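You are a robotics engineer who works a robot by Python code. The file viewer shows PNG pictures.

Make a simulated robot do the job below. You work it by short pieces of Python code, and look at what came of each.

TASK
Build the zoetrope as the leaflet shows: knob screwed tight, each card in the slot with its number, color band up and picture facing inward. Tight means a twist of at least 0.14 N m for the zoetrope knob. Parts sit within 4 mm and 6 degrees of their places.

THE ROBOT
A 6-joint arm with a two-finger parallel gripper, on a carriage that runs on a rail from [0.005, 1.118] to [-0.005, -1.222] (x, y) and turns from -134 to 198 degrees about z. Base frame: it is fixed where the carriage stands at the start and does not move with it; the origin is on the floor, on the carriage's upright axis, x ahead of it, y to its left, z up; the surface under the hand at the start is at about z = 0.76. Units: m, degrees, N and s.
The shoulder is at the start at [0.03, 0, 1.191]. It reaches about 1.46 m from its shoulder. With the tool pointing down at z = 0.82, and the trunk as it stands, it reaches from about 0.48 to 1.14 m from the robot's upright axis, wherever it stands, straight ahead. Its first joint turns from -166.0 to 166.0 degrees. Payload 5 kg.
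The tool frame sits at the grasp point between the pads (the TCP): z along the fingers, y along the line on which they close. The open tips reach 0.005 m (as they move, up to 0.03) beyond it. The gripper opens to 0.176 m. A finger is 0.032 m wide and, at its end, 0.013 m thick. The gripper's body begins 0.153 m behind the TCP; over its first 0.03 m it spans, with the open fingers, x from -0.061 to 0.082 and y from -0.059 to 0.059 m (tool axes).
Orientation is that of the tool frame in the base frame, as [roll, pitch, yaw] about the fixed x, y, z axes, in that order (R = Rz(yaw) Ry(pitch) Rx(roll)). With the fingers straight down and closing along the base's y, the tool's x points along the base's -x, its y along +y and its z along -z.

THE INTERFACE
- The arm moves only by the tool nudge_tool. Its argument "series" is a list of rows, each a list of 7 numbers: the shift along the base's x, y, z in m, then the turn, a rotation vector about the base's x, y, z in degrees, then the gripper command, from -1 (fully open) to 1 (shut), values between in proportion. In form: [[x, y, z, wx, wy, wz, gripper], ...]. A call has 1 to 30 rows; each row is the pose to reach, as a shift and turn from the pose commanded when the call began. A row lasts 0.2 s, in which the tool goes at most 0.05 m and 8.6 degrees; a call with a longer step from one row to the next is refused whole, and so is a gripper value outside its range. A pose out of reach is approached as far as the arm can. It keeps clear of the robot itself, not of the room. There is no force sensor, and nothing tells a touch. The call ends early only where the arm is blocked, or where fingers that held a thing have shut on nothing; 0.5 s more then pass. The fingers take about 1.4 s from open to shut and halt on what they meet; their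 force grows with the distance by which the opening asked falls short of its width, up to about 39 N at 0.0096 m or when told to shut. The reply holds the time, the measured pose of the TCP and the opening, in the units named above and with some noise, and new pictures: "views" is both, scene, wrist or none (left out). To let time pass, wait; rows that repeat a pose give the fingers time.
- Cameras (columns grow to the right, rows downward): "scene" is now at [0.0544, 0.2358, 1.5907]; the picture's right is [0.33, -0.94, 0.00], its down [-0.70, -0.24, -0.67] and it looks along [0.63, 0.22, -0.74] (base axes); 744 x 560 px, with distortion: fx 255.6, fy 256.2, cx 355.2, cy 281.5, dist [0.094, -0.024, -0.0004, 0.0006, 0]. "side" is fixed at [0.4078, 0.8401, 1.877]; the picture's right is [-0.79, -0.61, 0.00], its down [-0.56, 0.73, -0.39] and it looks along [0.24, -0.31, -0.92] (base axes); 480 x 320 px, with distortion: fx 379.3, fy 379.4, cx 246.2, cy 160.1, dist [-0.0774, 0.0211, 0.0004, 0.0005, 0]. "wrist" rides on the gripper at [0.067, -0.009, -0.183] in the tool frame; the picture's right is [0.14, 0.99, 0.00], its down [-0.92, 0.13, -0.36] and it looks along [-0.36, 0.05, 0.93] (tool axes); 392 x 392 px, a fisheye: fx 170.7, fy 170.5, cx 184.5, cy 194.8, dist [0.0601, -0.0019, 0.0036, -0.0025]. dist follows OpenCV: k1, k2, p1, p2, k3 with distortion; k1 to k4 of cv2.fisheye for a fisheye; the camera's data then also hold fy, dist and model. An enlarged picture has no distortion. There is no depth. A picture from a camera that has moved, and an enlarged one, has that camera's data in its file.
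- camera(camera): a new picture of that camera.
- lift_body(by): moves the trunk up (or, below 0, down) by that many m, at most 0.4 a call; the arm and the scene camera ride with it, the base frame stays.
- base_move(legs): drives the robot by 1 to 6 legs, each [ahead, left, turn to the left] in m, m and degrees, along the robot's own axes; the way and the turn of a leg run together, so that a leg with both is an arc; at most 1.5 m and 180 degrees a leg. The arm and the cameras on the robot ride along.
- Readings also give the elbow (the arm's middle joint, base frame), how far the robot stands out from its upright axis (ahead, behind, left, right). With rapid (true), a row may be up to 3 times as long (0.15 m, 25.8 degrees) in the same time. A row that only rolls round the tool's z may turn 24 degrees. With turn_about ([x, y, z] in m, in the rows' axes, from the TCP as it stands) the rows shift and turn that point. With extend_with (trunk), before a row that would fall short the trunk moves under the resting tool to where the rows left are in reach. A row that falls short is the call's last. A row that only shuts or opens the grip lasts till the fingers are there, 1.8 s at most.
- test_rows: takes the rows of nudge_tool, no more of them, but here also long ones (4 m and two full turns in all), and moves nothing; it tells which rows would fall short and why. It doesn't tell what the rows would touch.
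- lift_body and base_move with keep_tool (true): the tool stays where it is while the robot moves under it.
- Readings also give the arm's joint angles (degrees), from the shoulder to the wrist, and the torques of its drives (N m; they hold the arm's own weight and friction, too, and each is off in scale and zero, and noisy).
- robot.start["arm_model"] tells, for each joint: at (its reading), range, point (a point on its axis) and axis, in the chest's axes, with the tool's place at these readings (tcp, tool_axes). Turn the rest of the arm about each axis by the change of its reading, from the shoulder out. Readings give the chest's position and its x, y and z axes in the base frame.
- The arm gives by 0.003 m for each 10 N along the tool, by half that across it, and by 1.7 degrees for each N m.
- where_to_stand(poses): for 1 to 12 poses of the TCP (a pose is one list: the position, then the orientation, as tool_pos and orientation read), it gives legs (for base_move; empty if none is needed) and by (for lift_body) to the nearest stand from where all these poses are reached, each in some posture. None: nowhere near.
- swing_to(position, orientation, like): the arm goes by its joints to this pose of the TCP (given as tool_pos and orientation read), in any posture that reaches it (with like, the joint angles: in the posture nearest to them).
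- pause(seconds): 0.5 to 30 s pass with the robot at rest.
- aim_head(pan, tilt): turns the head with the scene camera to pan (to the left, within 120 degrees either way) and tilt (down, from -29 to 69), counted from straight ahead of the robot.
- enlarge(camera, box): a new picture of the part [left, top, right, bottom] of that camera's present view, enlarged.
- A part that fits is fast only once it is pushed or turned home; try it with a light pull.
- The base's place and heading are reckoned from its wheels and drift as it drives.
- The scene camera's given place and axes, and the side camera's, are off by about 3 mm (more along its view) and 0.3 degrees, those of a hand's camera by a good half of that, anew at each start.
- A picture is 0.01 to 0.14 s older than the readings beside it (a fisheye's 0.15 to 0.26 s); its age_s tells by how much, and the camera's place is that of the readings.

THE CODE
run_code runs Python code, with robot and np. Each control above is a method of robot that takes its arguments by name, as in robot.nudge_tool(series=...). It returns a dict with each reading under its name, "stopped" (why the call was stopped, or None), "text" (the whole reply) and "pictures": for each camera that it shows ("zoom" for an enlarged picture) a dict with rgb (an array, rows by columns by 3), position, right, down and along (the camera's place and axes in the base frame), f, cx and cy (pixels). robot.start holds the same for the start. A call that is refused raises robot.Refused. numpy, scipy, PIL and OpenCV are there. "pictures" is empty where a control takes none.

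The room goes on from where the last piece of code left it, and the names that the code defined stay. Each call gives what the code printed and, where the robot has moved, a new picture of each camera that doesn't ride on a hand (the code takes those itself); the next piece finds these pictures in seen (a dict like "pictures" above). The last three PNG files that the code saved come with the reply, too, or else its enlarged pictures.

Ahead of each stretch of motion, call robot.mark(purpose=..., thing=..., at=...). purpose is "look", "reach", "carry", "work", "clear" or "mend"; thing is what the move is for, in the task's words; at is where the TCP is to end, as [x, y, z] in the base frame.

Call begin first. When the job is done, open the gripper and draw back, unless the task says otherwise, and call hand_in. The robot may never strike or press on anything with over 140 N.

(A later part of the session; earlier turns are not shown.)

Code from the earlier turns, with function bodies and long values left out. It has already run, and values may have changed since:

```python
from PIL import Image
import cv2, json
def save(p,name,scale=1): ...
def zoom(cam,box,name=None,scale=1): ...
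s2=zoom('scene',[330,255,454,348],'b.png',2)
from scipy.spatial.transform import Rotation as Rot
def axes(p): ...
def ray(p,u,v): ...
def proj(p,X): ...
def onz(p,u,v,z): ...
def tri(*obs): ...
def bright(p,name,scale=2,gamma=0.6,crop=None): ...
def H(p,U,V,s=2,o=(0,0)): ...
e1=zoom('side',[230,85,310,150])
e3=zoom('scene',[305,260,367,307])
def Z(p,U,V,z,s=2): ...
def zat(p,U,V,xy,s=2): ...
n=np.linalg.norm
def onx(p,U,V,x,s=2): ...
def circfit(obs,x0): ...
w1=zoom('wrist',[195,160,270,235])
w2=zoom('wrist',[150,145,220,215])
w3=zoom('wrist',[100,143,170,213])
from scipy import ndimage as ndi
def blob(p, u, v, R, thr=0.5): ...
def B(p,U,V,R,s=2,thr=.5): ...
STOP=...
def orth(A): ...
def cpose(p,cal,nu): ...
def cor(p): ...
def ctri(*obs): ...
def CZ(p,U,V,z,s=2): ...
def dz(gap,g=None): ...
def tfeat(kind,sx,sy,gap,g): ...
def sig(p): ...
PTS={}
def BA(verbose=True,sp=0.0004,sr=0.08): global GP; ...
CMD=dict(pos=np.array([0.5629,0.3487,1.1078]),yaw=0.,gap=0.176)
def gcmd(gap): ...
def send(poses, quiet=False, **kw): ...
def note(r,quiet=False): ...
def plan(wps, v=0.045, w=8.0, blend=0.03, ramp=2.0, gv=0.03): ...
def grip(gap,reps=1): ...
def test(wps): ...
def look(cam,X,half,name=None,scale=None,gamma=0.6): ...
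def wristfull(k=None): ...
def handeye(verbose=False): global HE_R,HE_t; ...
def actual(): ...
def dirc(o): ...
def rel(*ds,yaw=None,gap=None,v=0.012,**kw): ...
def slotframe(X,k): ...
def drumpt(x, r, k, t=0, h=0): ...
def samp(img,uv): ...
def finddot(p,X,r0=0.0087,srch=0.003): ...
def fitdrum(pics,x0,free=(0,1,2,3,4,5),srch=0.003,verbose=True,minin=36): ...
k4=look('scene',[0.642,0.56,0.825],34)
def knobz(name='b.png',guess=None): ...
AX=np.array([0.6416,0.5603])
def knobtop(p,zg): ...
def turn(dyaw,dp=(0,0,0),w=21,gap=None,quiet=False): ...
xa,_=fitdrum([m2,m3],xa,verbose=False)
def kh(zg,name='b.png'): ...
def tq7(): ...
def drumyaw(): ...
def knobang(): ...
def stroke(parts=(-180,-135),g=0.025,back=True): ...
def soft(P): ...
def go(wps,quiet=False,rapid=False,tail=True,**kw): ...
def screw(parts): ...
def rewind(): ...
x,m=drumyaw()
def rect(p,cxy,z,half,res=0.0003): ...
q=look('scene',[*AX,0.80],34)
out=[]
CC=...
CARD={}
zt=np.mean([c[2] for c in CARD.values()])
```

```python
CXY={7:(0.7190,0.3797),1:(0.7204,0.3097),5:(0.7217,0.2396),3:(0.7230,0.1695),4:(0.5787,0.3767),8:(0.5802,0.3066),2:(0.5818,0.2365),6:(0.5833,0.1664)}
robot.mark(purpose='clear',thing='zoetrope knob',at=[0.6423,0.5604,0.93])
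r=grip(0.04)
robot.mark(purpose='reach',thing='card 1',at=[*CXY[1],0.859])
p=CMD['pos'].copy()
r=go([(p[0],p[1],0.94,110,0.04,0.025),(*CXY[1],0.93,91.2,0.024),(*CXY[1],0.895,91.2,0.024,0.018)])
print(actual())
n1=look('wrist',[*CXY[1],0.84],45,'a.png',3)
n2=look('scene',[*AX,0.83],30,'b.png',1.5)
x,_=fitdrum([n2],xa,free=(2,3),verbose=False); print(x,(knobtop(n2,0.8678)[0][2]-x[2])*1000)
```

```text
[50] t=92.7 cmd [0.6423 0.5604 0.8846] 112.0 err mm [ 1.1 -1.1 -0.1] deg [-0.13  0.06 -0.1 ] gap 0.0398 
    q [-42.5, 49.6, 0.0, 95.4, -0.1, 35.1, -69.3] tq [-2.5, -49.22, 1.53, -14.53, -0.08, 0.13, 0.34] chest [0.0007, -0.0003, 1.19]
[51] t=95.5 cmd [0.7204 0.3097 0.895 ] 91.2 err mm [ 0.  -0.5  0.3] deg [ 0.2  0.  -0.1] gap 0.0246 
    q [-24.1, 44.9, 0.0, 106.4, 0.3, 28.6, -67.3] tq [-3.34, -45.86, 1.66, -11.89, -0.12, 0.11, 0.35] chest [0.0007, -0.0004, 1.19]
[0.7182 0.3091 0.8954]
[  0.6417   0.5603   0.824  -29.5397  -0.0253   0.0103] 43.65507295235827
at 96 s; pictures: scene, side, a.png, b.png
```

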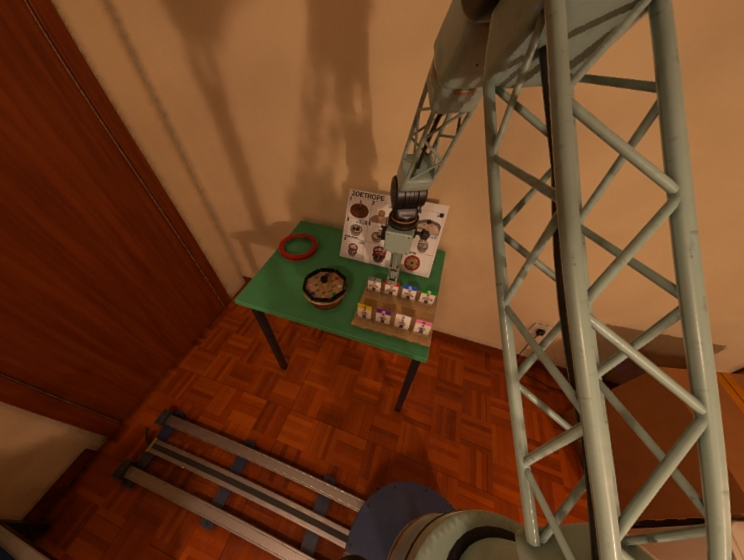

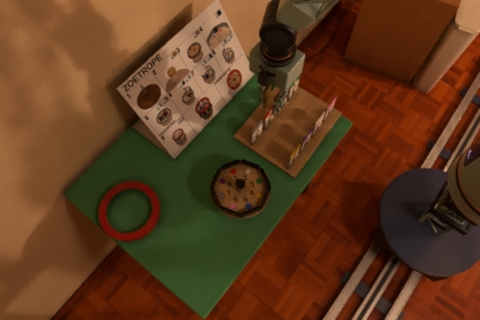

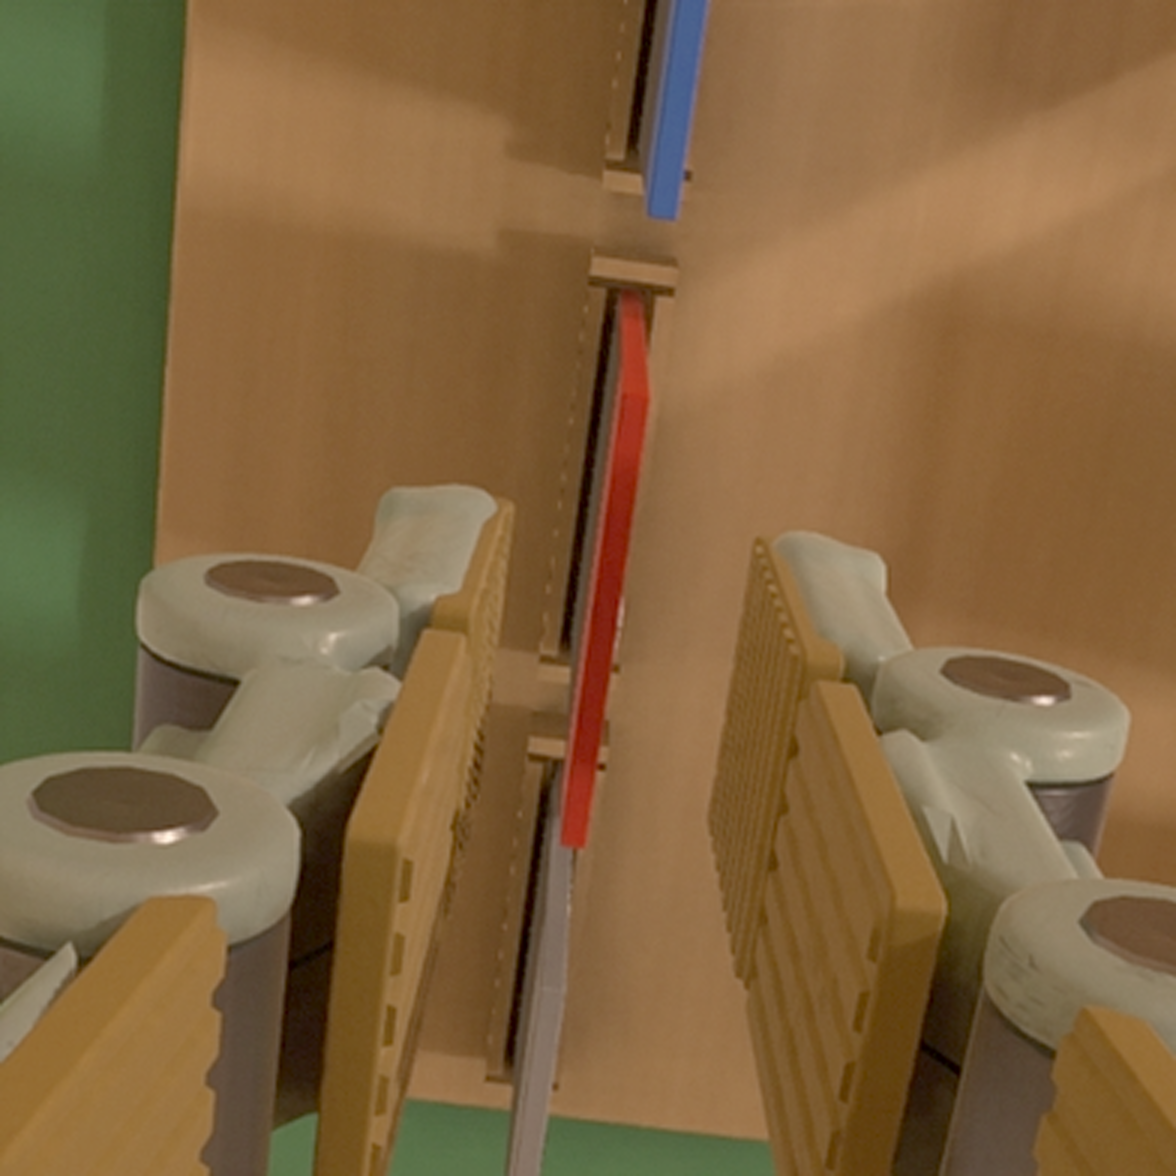

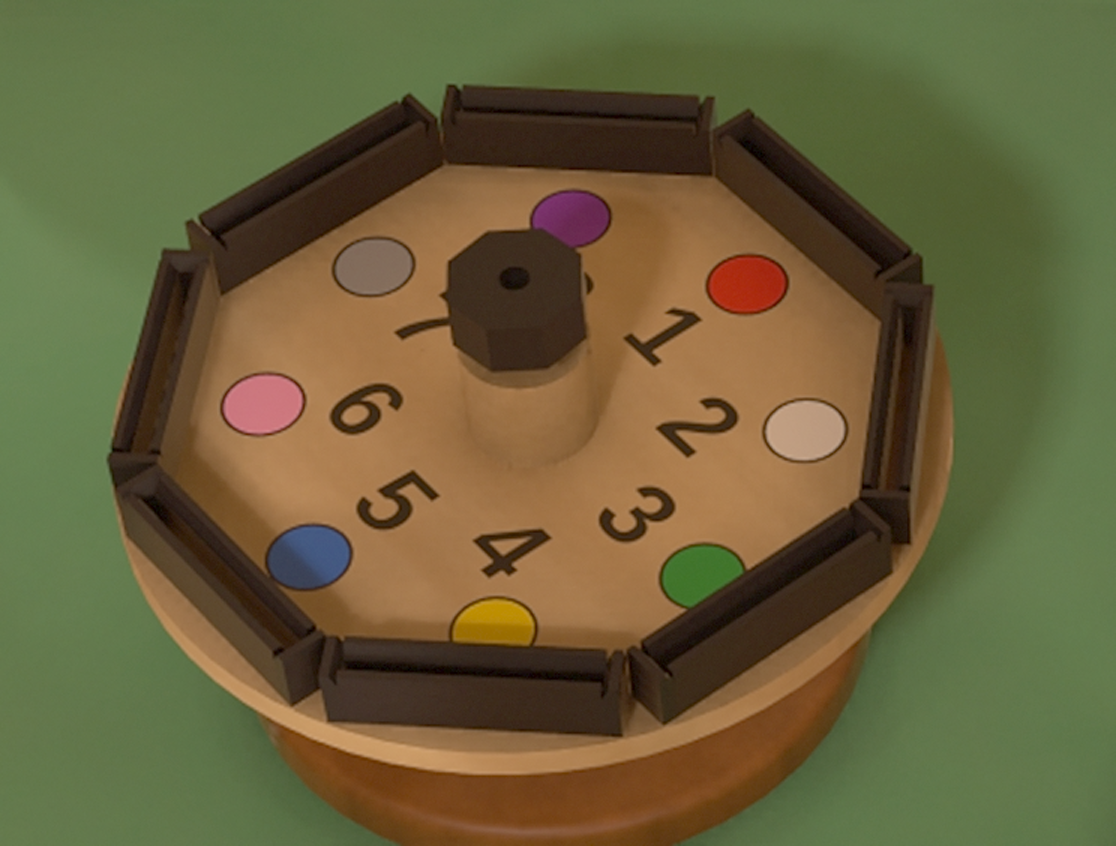

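```python
a=CZ(n1,635,397,zt,3);b=CZ(n1,573,848,zt,3); c=(a+b)/2; A=actual(); print(a,b,c,c-A,n(a-b),np.degrees(np.arctan2(*(b-a)[1::-1])),CZ(n1,662,218,zt,3),CZ(n1,551,988,zt,3))
d=c-A; assert n(d[:2])<0.003
p=CMD['pos'].copy()
r=go([(p[0]+0.7*d[0],p[1]+0.7*d[1],0.859,91.2,0.016,0.018)],ramp=1.3,tail=False)
r=grip(0.0)
GA=(actual()+STOP[max(STOP)]['rpos'])/2; print(GA)
n3=look('wrist',[*CXY[1],0.84],45,'c.png',2)
assert 0.0005<r['finger_gap']<0.004
DR=np.array([0.6417,0.5603,0.8242,-29.53,0,0])
def slot(k): return drumpt(DR,0.078,k)
robot.mark(purpose='carry',thing='card 1',at=[*slot(1)[:2],0.914])
p=CMD['pos'].copy(); s=slot(1); y=DR[3]+90
r=go([(p[0],p[1],0.89,91.2,0,0.016),(p[0],p[1],0.975,91.2,0,0.04),(s[0],s[1],0.975,y,0),(s[0],s[1],0.936,y,0,0.016)])
print(actual())
n4=look('wrist',s+[0,0,.03],60,'a.png',3)
n5=look('scene',s+[-.02,0.01,.04],34,'b.png',2)
n6=look('side',s+[-.02,0.01,.04],45,'c.png',2)
```

```text
[0.7198 0.2835 0.8543] [0.7185 0.3352 0.8543] [0.7192 0.3094 0.8543] [ 0.001   0.0003 -0.0411] 0.05168414710896783 91.47152178707361 [0.7201 0.2652 0.8543] [0.7184 0.3531 0.8543]
[52] t=96.7 cmd [0.7211 0.3099 0.859 ] 91.2 err mm [-0.5 -0.6 -0.2] deg [-0.   0.1 -0. ] gap 0.0179 
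    q [-24.1, 47.7, 0.0, 106.4, 0.3, 26.0, -67.3] tq [-3.0, -47.02, 1.68, -11.14, 0.0, 0.06, 0.28] chest [0.0007, -0.0003, 1.19]
[53] t=97.5 cmd [0.7211 0.3099 0.859 ] 91.2 err mm [-0.7 -0.6  0.2] deg [-0.   0.1 -0. ] gap 0.0026 
    q [-24.1, 47.6, 0.0, 106.4, 0.3, 25.9, -67.3] tq [-2.86, -45.71, 1.8, -11.64, -0.1, 0.15, 0.34] chest [0.0006, -0.0004, 1.19]
[0.7209 0.3097 0.8596]
[54] t=100.7 cmd [0.7096 0.5219 0.936 ] 60.5 err mm [-0.3  0.3 -0.1] deg [-0.13  0.19  0.23] gap 0.0026 
    q [-37.5, 47.9, 0.0, 90.7, 0.0, 41.5, -23.0] tq [-3.24, -50.43, 1.98, -15.9, -0.11, 0.16, 0.38] chest [0.0007, -0.0003, 1.19]
[0.7086 0.5215 0.9371]
at 101 s; pictures: scene, side, a.png, b.png, c.png
```

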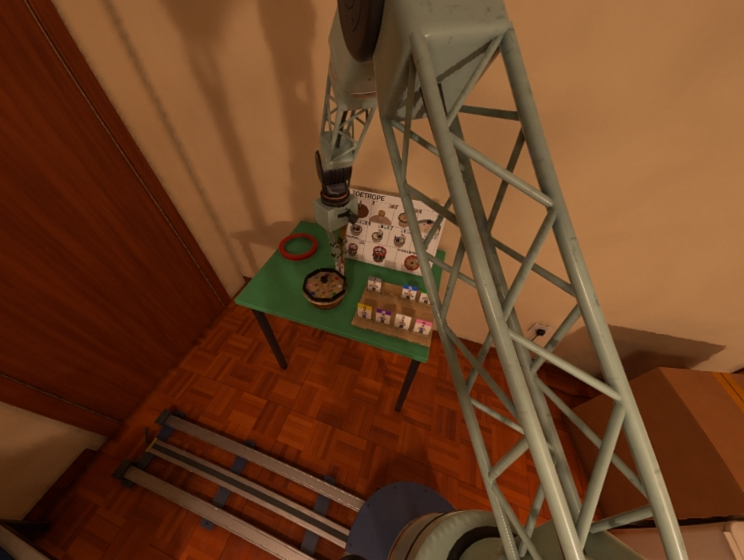

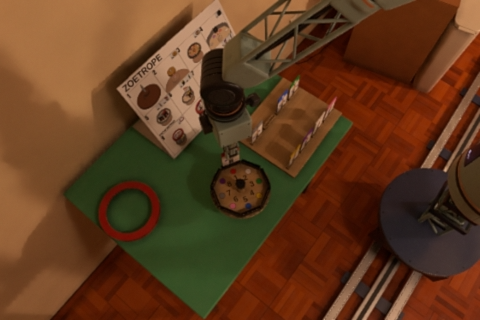

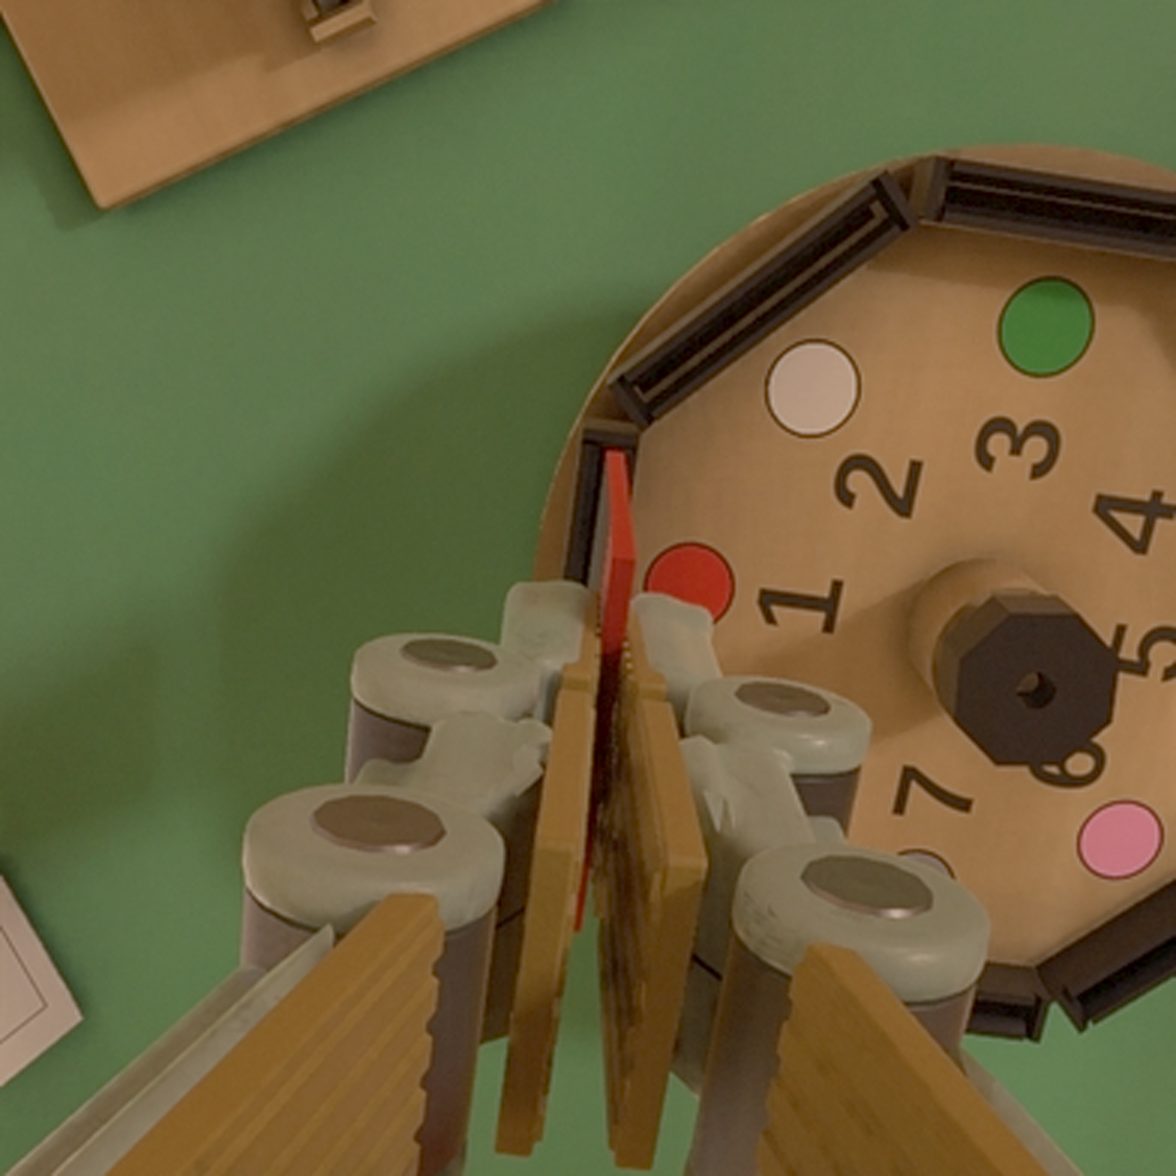

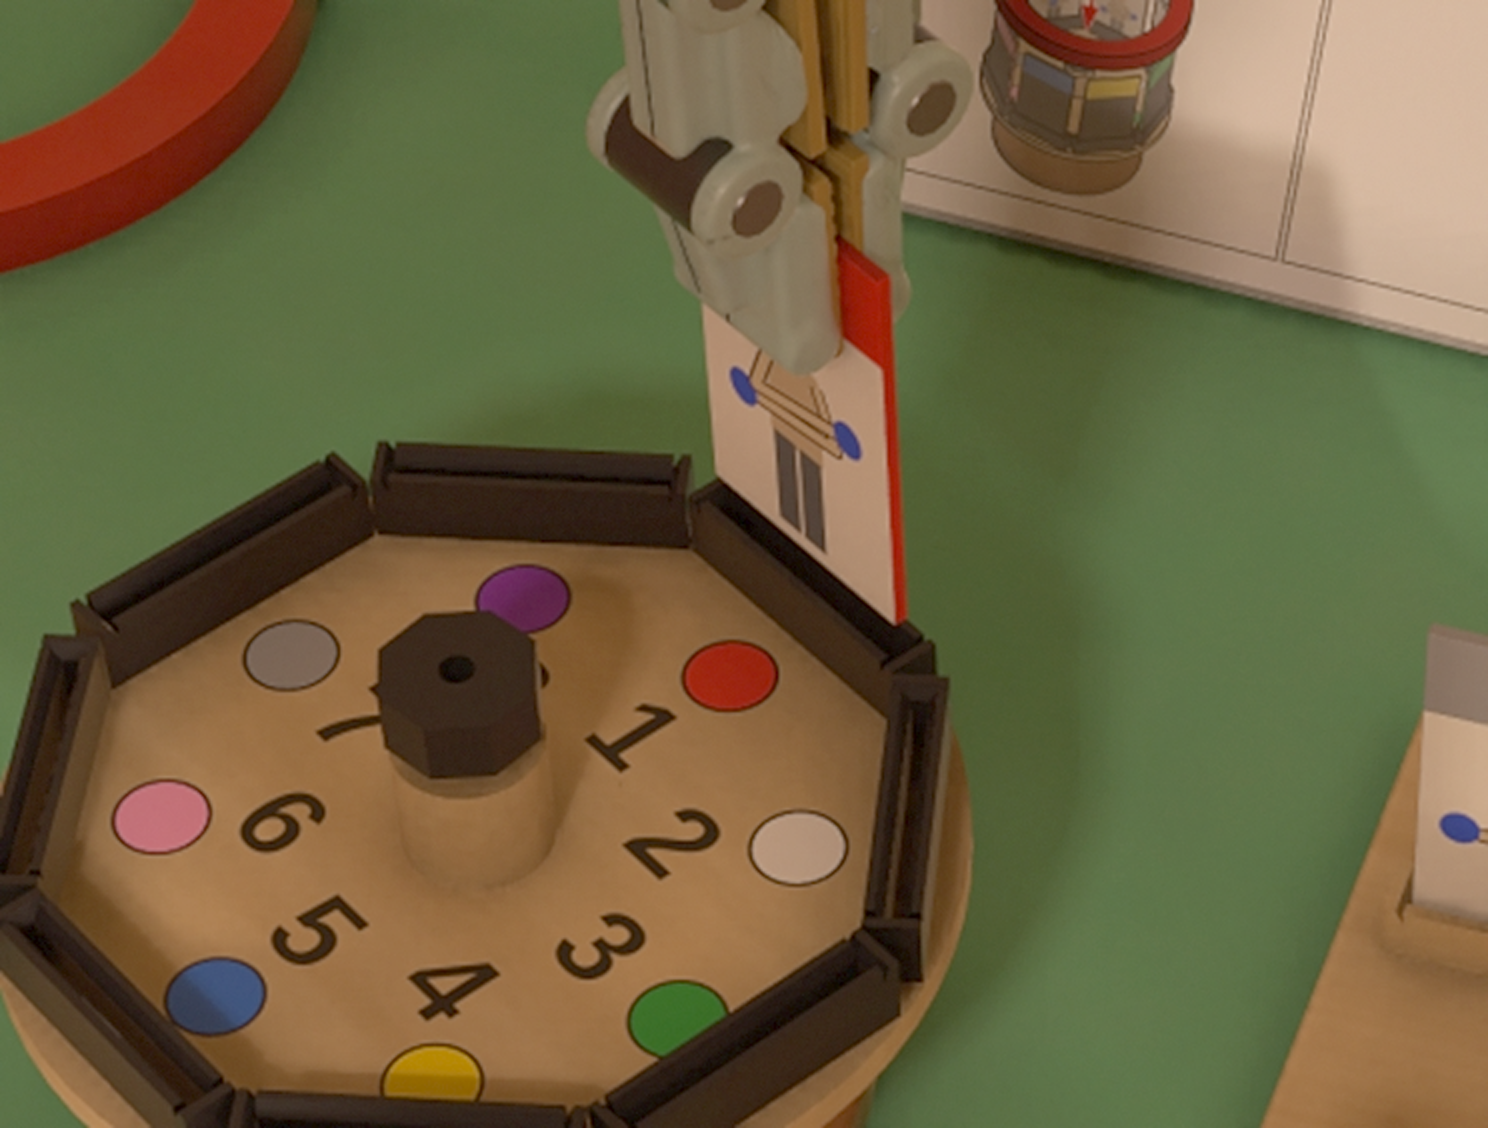

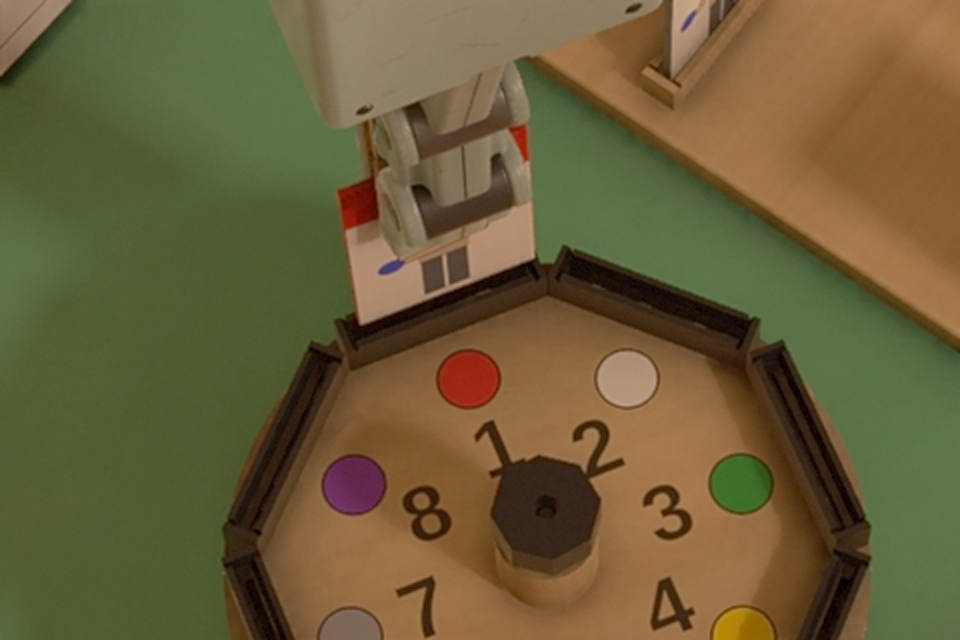

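```python
def sf(X,k,x=None):
    x=DR if x is None else x
    a=np.radians(x[3]-45*(k-1)); d=X-x[:3]; return np.round(np.array([d[0]*np.cos(a)+d[1]*np.sin(a),-d[0]*np.sin(a)+d[1]*np.cos(a),d[2]])*1000,2)
x,_=fitdrum([n5,n6],DR,free=(0,1,2,3),verbose=False); print(x)
for o in ([H(n5,715,473),H(n6,360,325)],[H(n5,895,624),H(n6,536,259)],[H(n5,878,282),H(n6,526,129)]):
    X,e=ctri(*o); print(sf(X,1,x),e)
xw,_=fitdrum([n4],DR,free=(0,1,2,3),verbose=True)
print(sf(CZ(n4,614,450,0.8465+xw[2]-x[2],3),1,xw),sf(CZ(n4,623,560,0.931+xw[2]-x[2],3),1,xw),sf(actual(),1,xw))
```

```text
[  0.6416   0.5602   0.8242 -29.5029   0.       0.    ]
[75.45 24.29 23.22] [0.07, 0.07]
[ 75.14 -27.93  23.99] [0.3, 0.3]
[ 75.78 -26.94 108.  ] [0.17, 0.17]
drum [  0.6424   0.5605   0.8228 -29.5362   0.       0.    ] [('wr', 1, 49, np.float64(8.7), 0.1), ('wr', 2, 72, np.float64(8.7), 0.1), ('wr', 3, 72, np.float64(8.6), 0.1), ('wr', 6, 72, np.float64(8.7), 0.1)]
[ 77.24 -27.6   22.33] [ 76.82 -26.18 106.83] [ 76.86  -1.29 114.24]
at 101 s; pictures: none, as the robot has not moved
```

```python
def rt(k,dr,dt):
    a=np.radians(DR[3]-45*(k-1)); return np.array([dr*np.cos(a)-dt*np.sin(a),dr*np.sin(a)+dt*np.cos(a),0])/1000
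d=rt(1,1.0,1.7); p=CMD['pos']+d; y=CMD['yaw']
r=go([(p[0],p[1],p[2]-0.005,y,0,0.005),(p[0],p[1],p[2]-0.0265,y,0,0.005)],ramp=1,tail=False)
print(actual())
n5=look('scene',s+[-.02,0.01,.04],34,'b.png',2)
n6=look('side',s+[-.02,0.01,.04],45,'c.png',2)
x,_=fitdrum([n5,n6],DR,verbose=False); print(x)
```

```text
[55] t=102.3 cmd [0.7113 0.5228 0.9095] 60.5 err mm [0.1 0.3 2.2] deg [-0.13  0.19  0.23] gap 0.0026 
    q [-37.5, 49.6, 0.0, 90.6, 0.2, 39.9, -23.2] tq [-0.5, -47.5, 1.62, -14.27, -0.29, 0.13, 0.36] chest [0.0004, -0.0004, 1.19]
[0.7107 0.5228 0.9111]
[  0.6411   0.5603   0.8248 -29.1495   0.5152   1.4781]
at 102 s; pictures: scene, side, b.png, c.png
```

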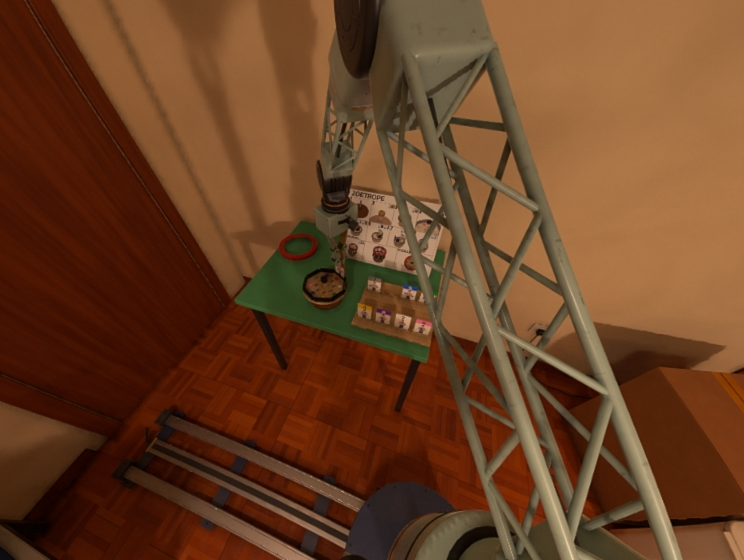

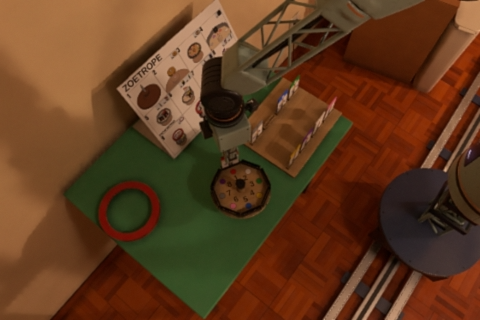

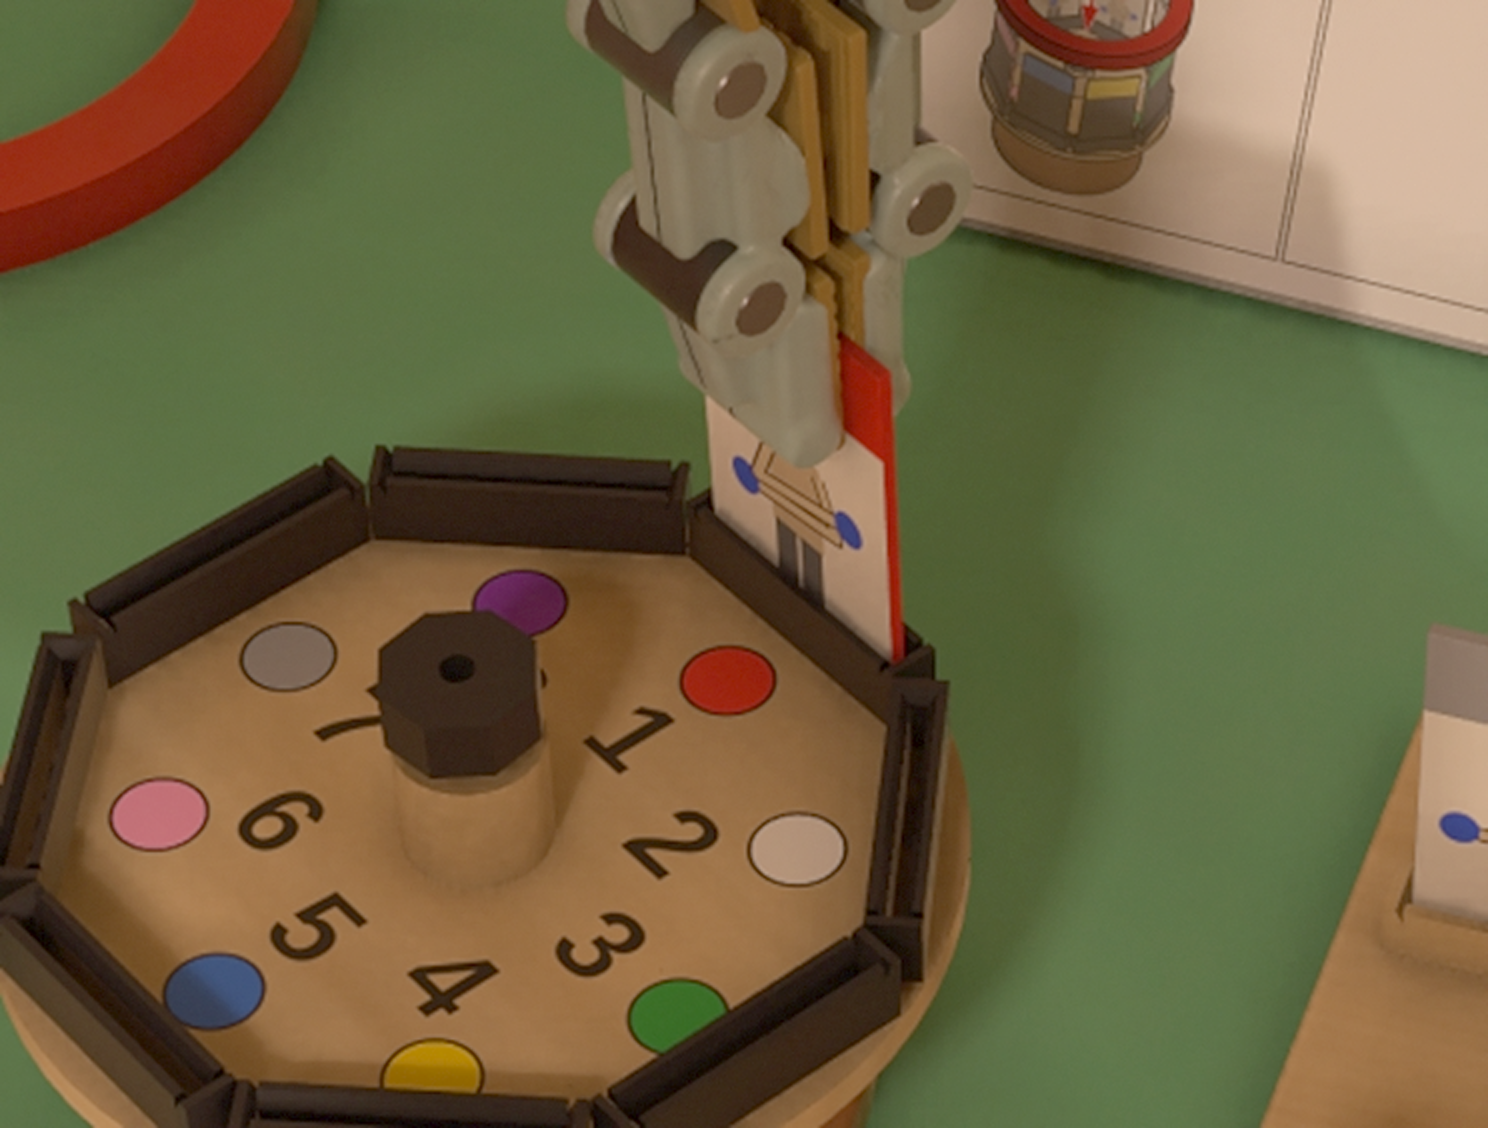

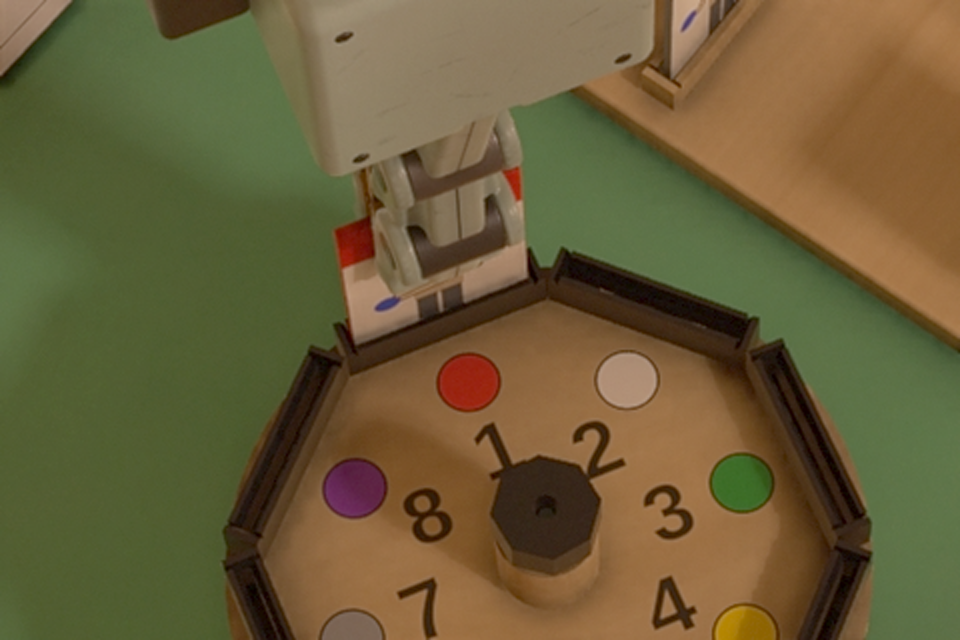

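```python
def sf3(X,k,x):
    d=Rot.from_rotvec([x[4],x[5],0],degrees=True).inv().apply(X-x[:3]); return sf(d+x[:3],k,x)
print('top corner',sf3(ctri(H(n5,880,377),H(n6,519,171))[0],1,x))
robot.mark(purpose='work',thing='card 1',at=[*map(float,CMD['pos'][:2]),0.9155])
r=rel((0,0,0.006),v=0.003,ramp=1,tail=False)
print(actual())
n5=look('scene',s+[-.02,0.01,.04],34,'b.png',2)
n6=look('side',s+[-.02,0.01,.04],45,'c.png',2)
x,_=fitdrum([n5,n6],DR,verbose=False); print(x)
```

```text
top corner [ 74.68 -25.41  84.32]
[56] t=103.4 cmd [0.7113 0.5228 0.9155] 60.5 err mm [ 1.1 -0.2  0.3] deg [-0.21  0.23  0.23] gap 0.0026 
    q [-37.5, 49.4, 0.0, 90.4, 0.0, 40.4, -23.2] tq [-1.88, -50.64, 1.94, -15.96, -0.08, -0.11, 0.28] chest [0.0006, -0.0004, 1.19]
[0.7108 0.5228 0.9159]
[  0.6417   0.5601   0.8243 -29.1918  -0.0349  -0.0154]
at 103 s; pictures: scene, side, b.png, c.png
```

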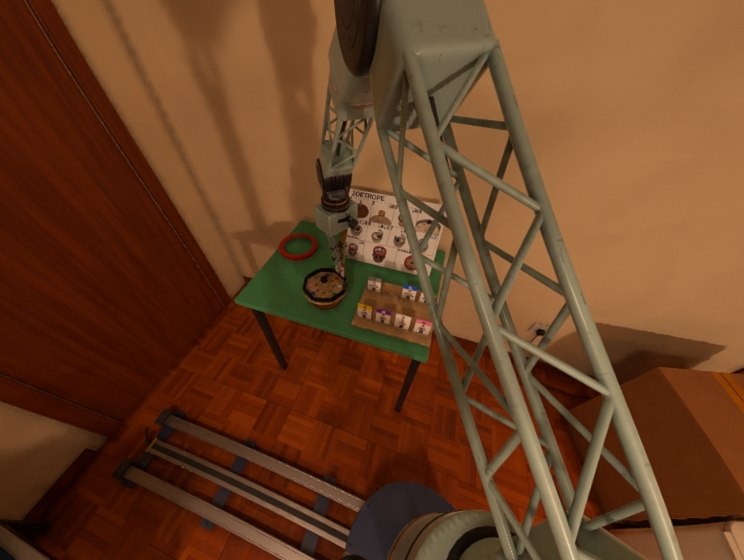

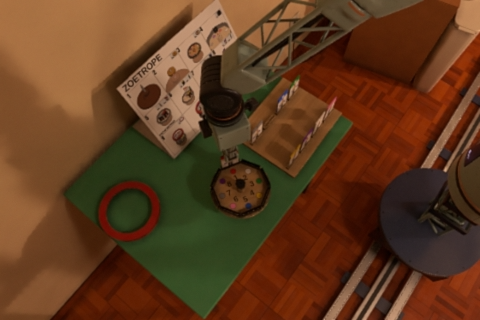

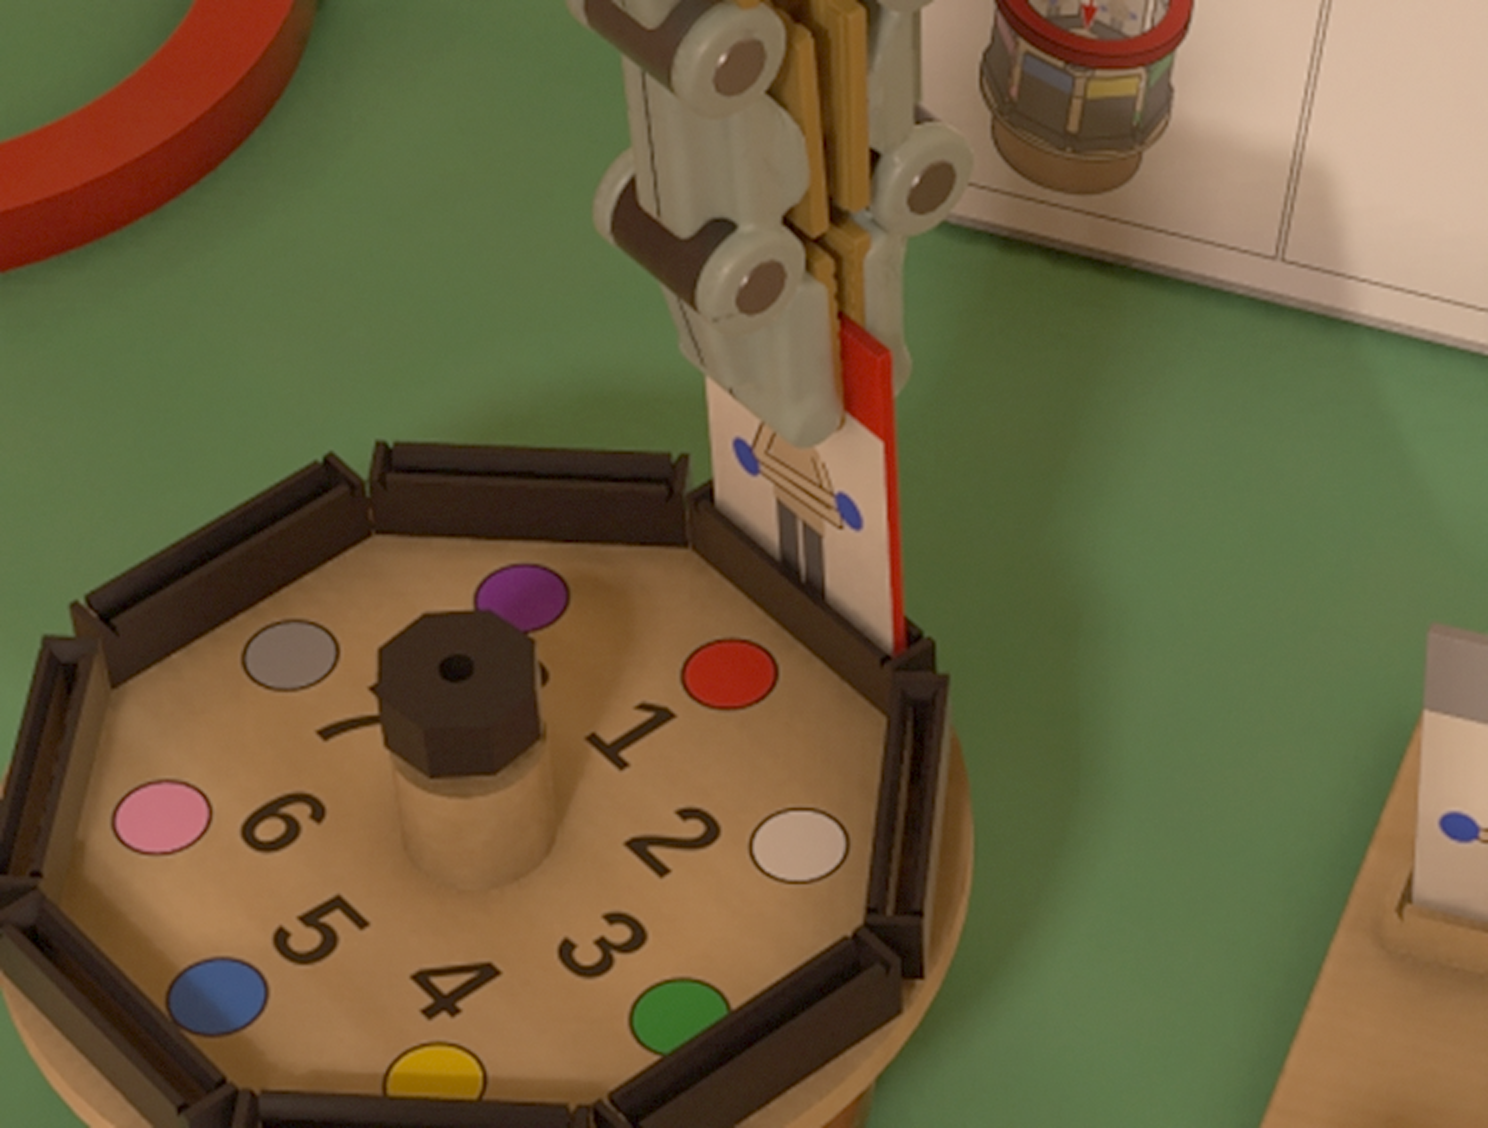

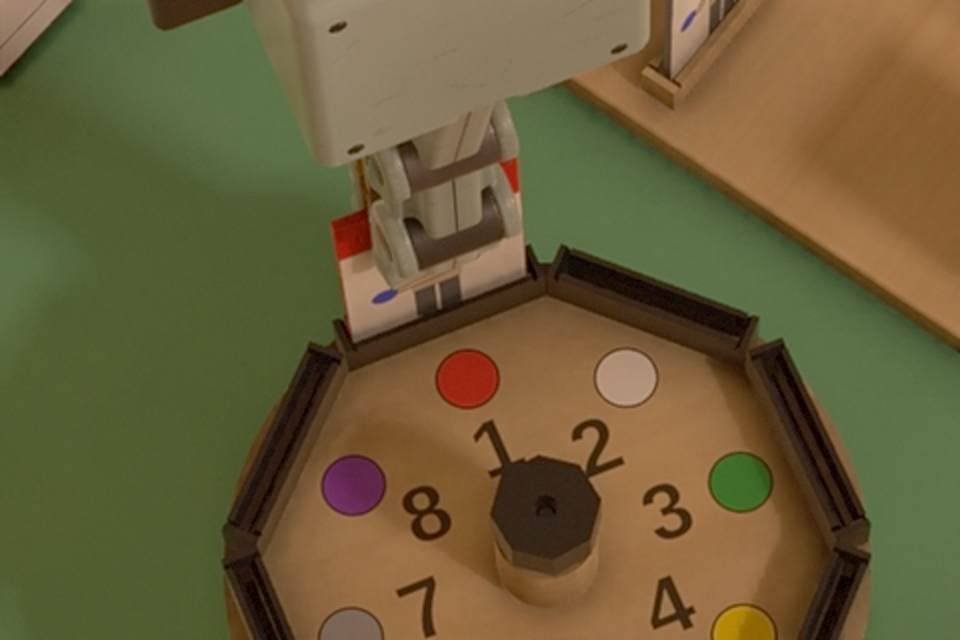

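```python
print('top corner',sf3(ctri(H(n5,880,357),H(n6,515,160))[0],1,x))
DR[3]=x[3]
p=CMD['pos']+rt(1,-0.3,0); y=DR[3]+90
r=go([(p[0],p[1],0.930,y,0,0.008),(p[0],p[1],0.9135,y,0,0.006),(p[0],p[1],0.9065,y,0,0.003)],ramp=0.5,tail=False)
print(actual())
n5=look('scene',s+[-.02,0.01,.04],34,'b.png',2)
n6=look('side',s+[-.02,0.01,.04],45,'c.png',2)
x,_=fitdrum([n5,n6],DR,verbose=False); print(x)
```

```text
top corner [ 77.51 -24.59  86.85]
[57] t=105.2 cmd [0.711  0.523  0.9065] 60.8 err mm [-0.9 -0.8  4.8] deg [-0.13  0.18 -0.11] gap 0.0026 
    q [-37.5, 49.7, 0.0, 90.6, 0.1, 39.9, -23.2] tq [-2.55, -42.76, 1.53, -12.23, -0.16, -0.2, 0.31] chest [0.0002, -0.0007, 1.1901]
[0.7102 0.5232 0.9111]
[  0.6411   0.5603   0.8248 -29.2171   0.6221   1.6442]
at 105 s; pictures: scene, side, b.png, c.png
```

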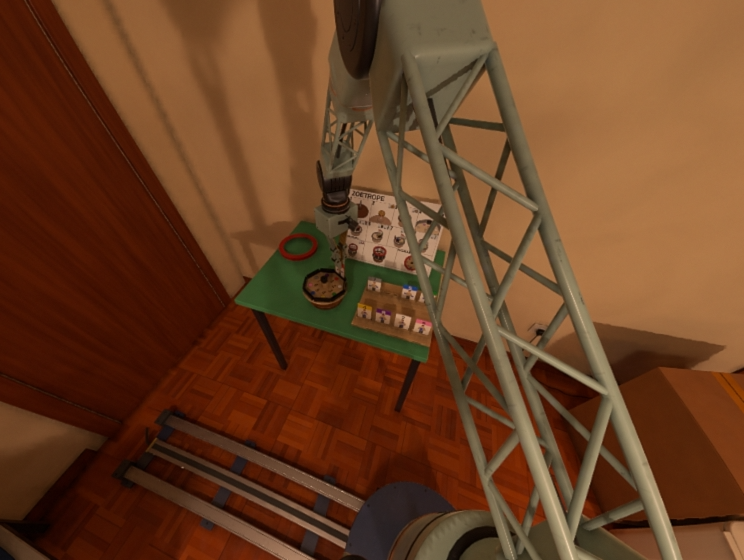

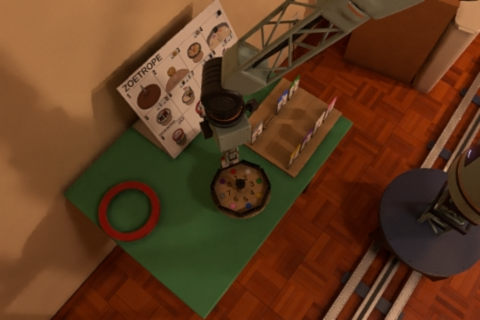

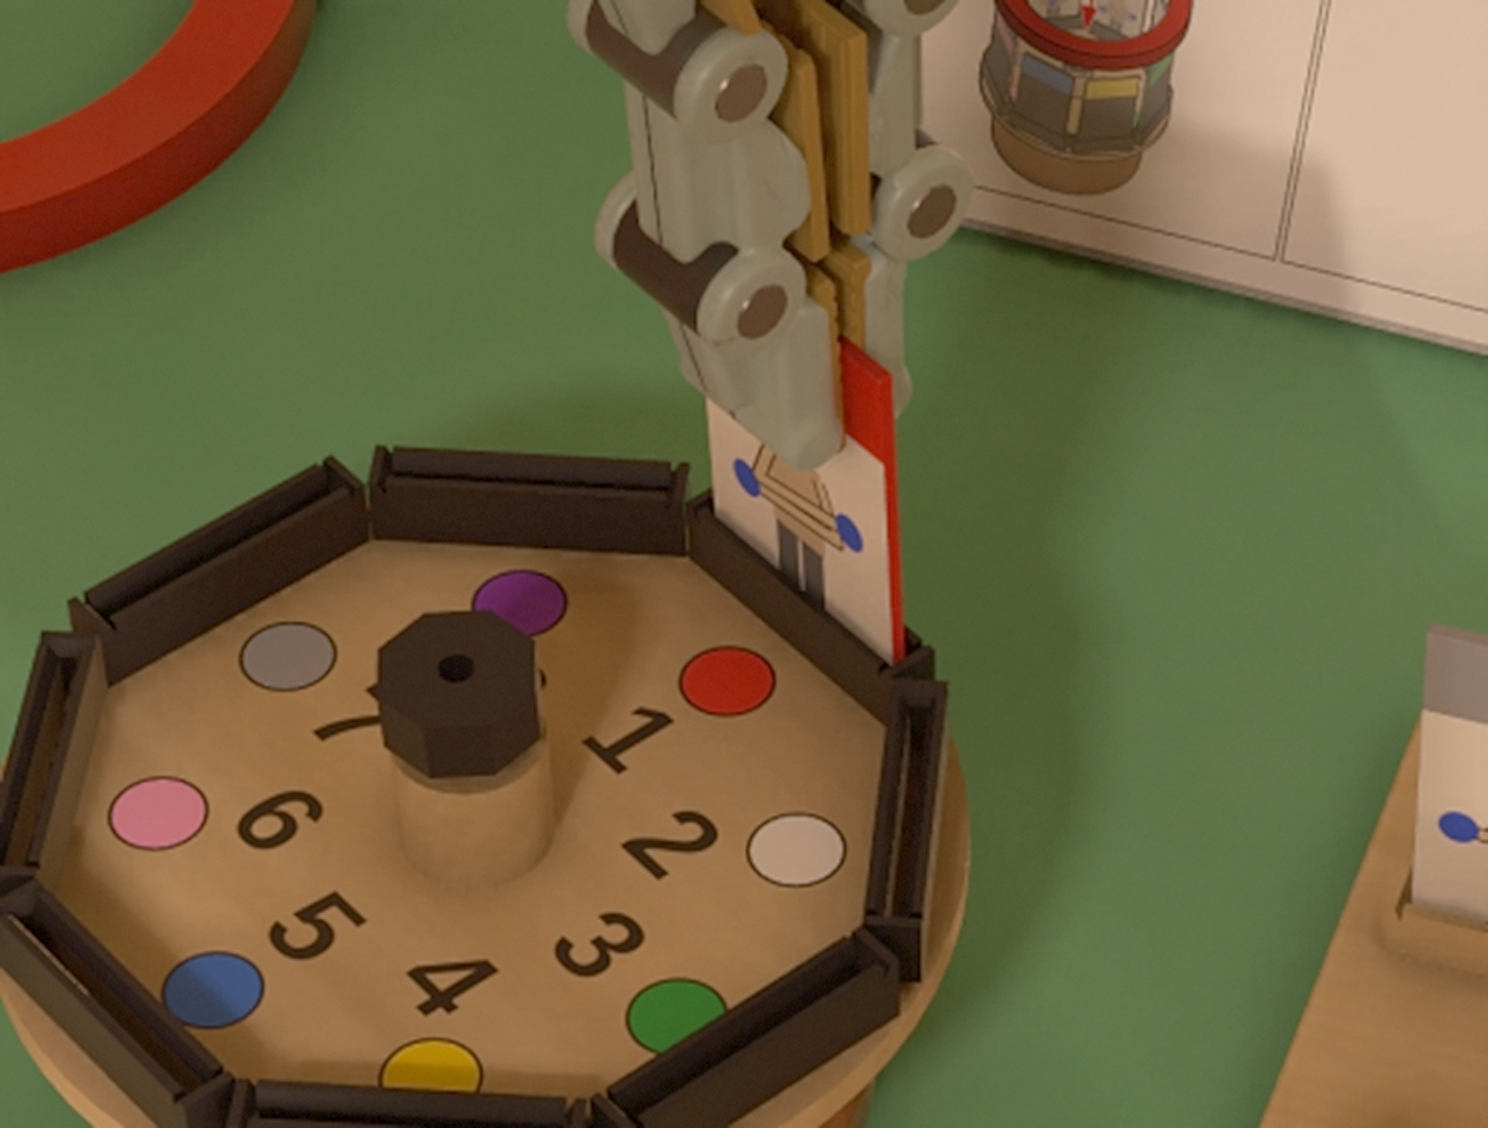

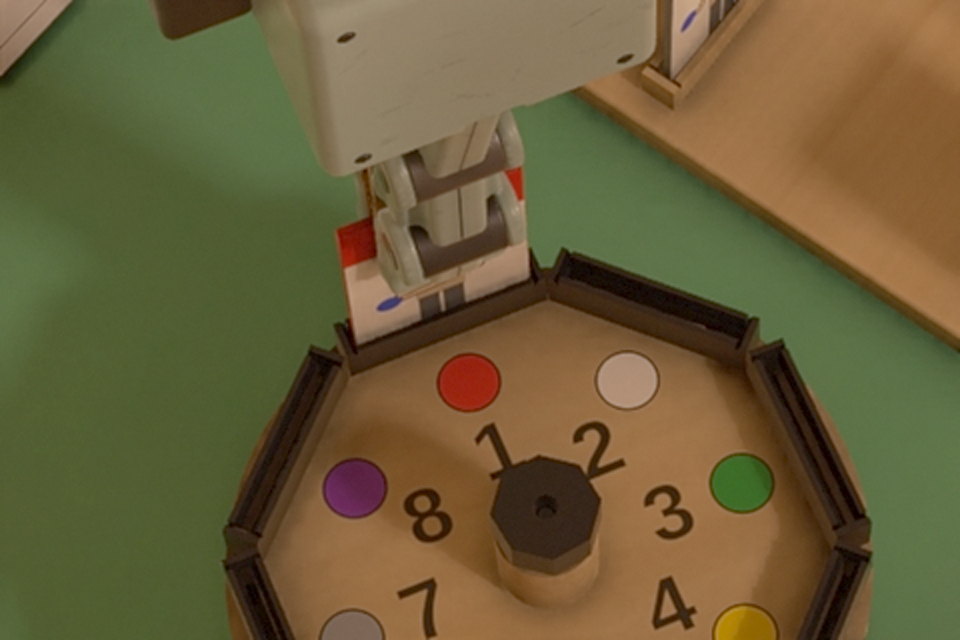

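```python
print('top corner',sf3(ctri(H(n5,881,380),H(n6,520,171))[0],1,x))
r=rel((0,0,0.0075),v=0.003,ramp=1,tail=False)
print(actual())
n5=look('scene',s+[-.02,0.01,.04],34,'b.png',2)
n6=look('side',s+[-.02,0.01,.04],45,'c.png',2)
x,_=fitdrum([n5,n6],DR,verbose=False); print(x)
n7=look('side',slot(6)+[0,0,.007],20,'a.png',2,0.4)
```

```text
top corner [ 74.61 -25.64  83.94]
[58] t=106.2 cmd [0.711 0.523 0.914] 60.8 err mm [-0.3 -1.1 -0.8] deg [-0.13  0.18 -0.11] gap 0.0026 
    q [-37.5, 49.4, 0.0, 90.7, 0.0, 40.1, -23.1] tq [-2.83, -51.19, 1.83, -16.04, -0.07, 0.06, 0.29] chest [0.0007, -0.0003, 1.1899]
[0.7092 0.5229 0.9147]
[  0.641    0.5604   0.8241 -29.2546  -0.0791  -0.0117]
at 106 s; pictures: scene, side, b.png, c.png, a.png
```

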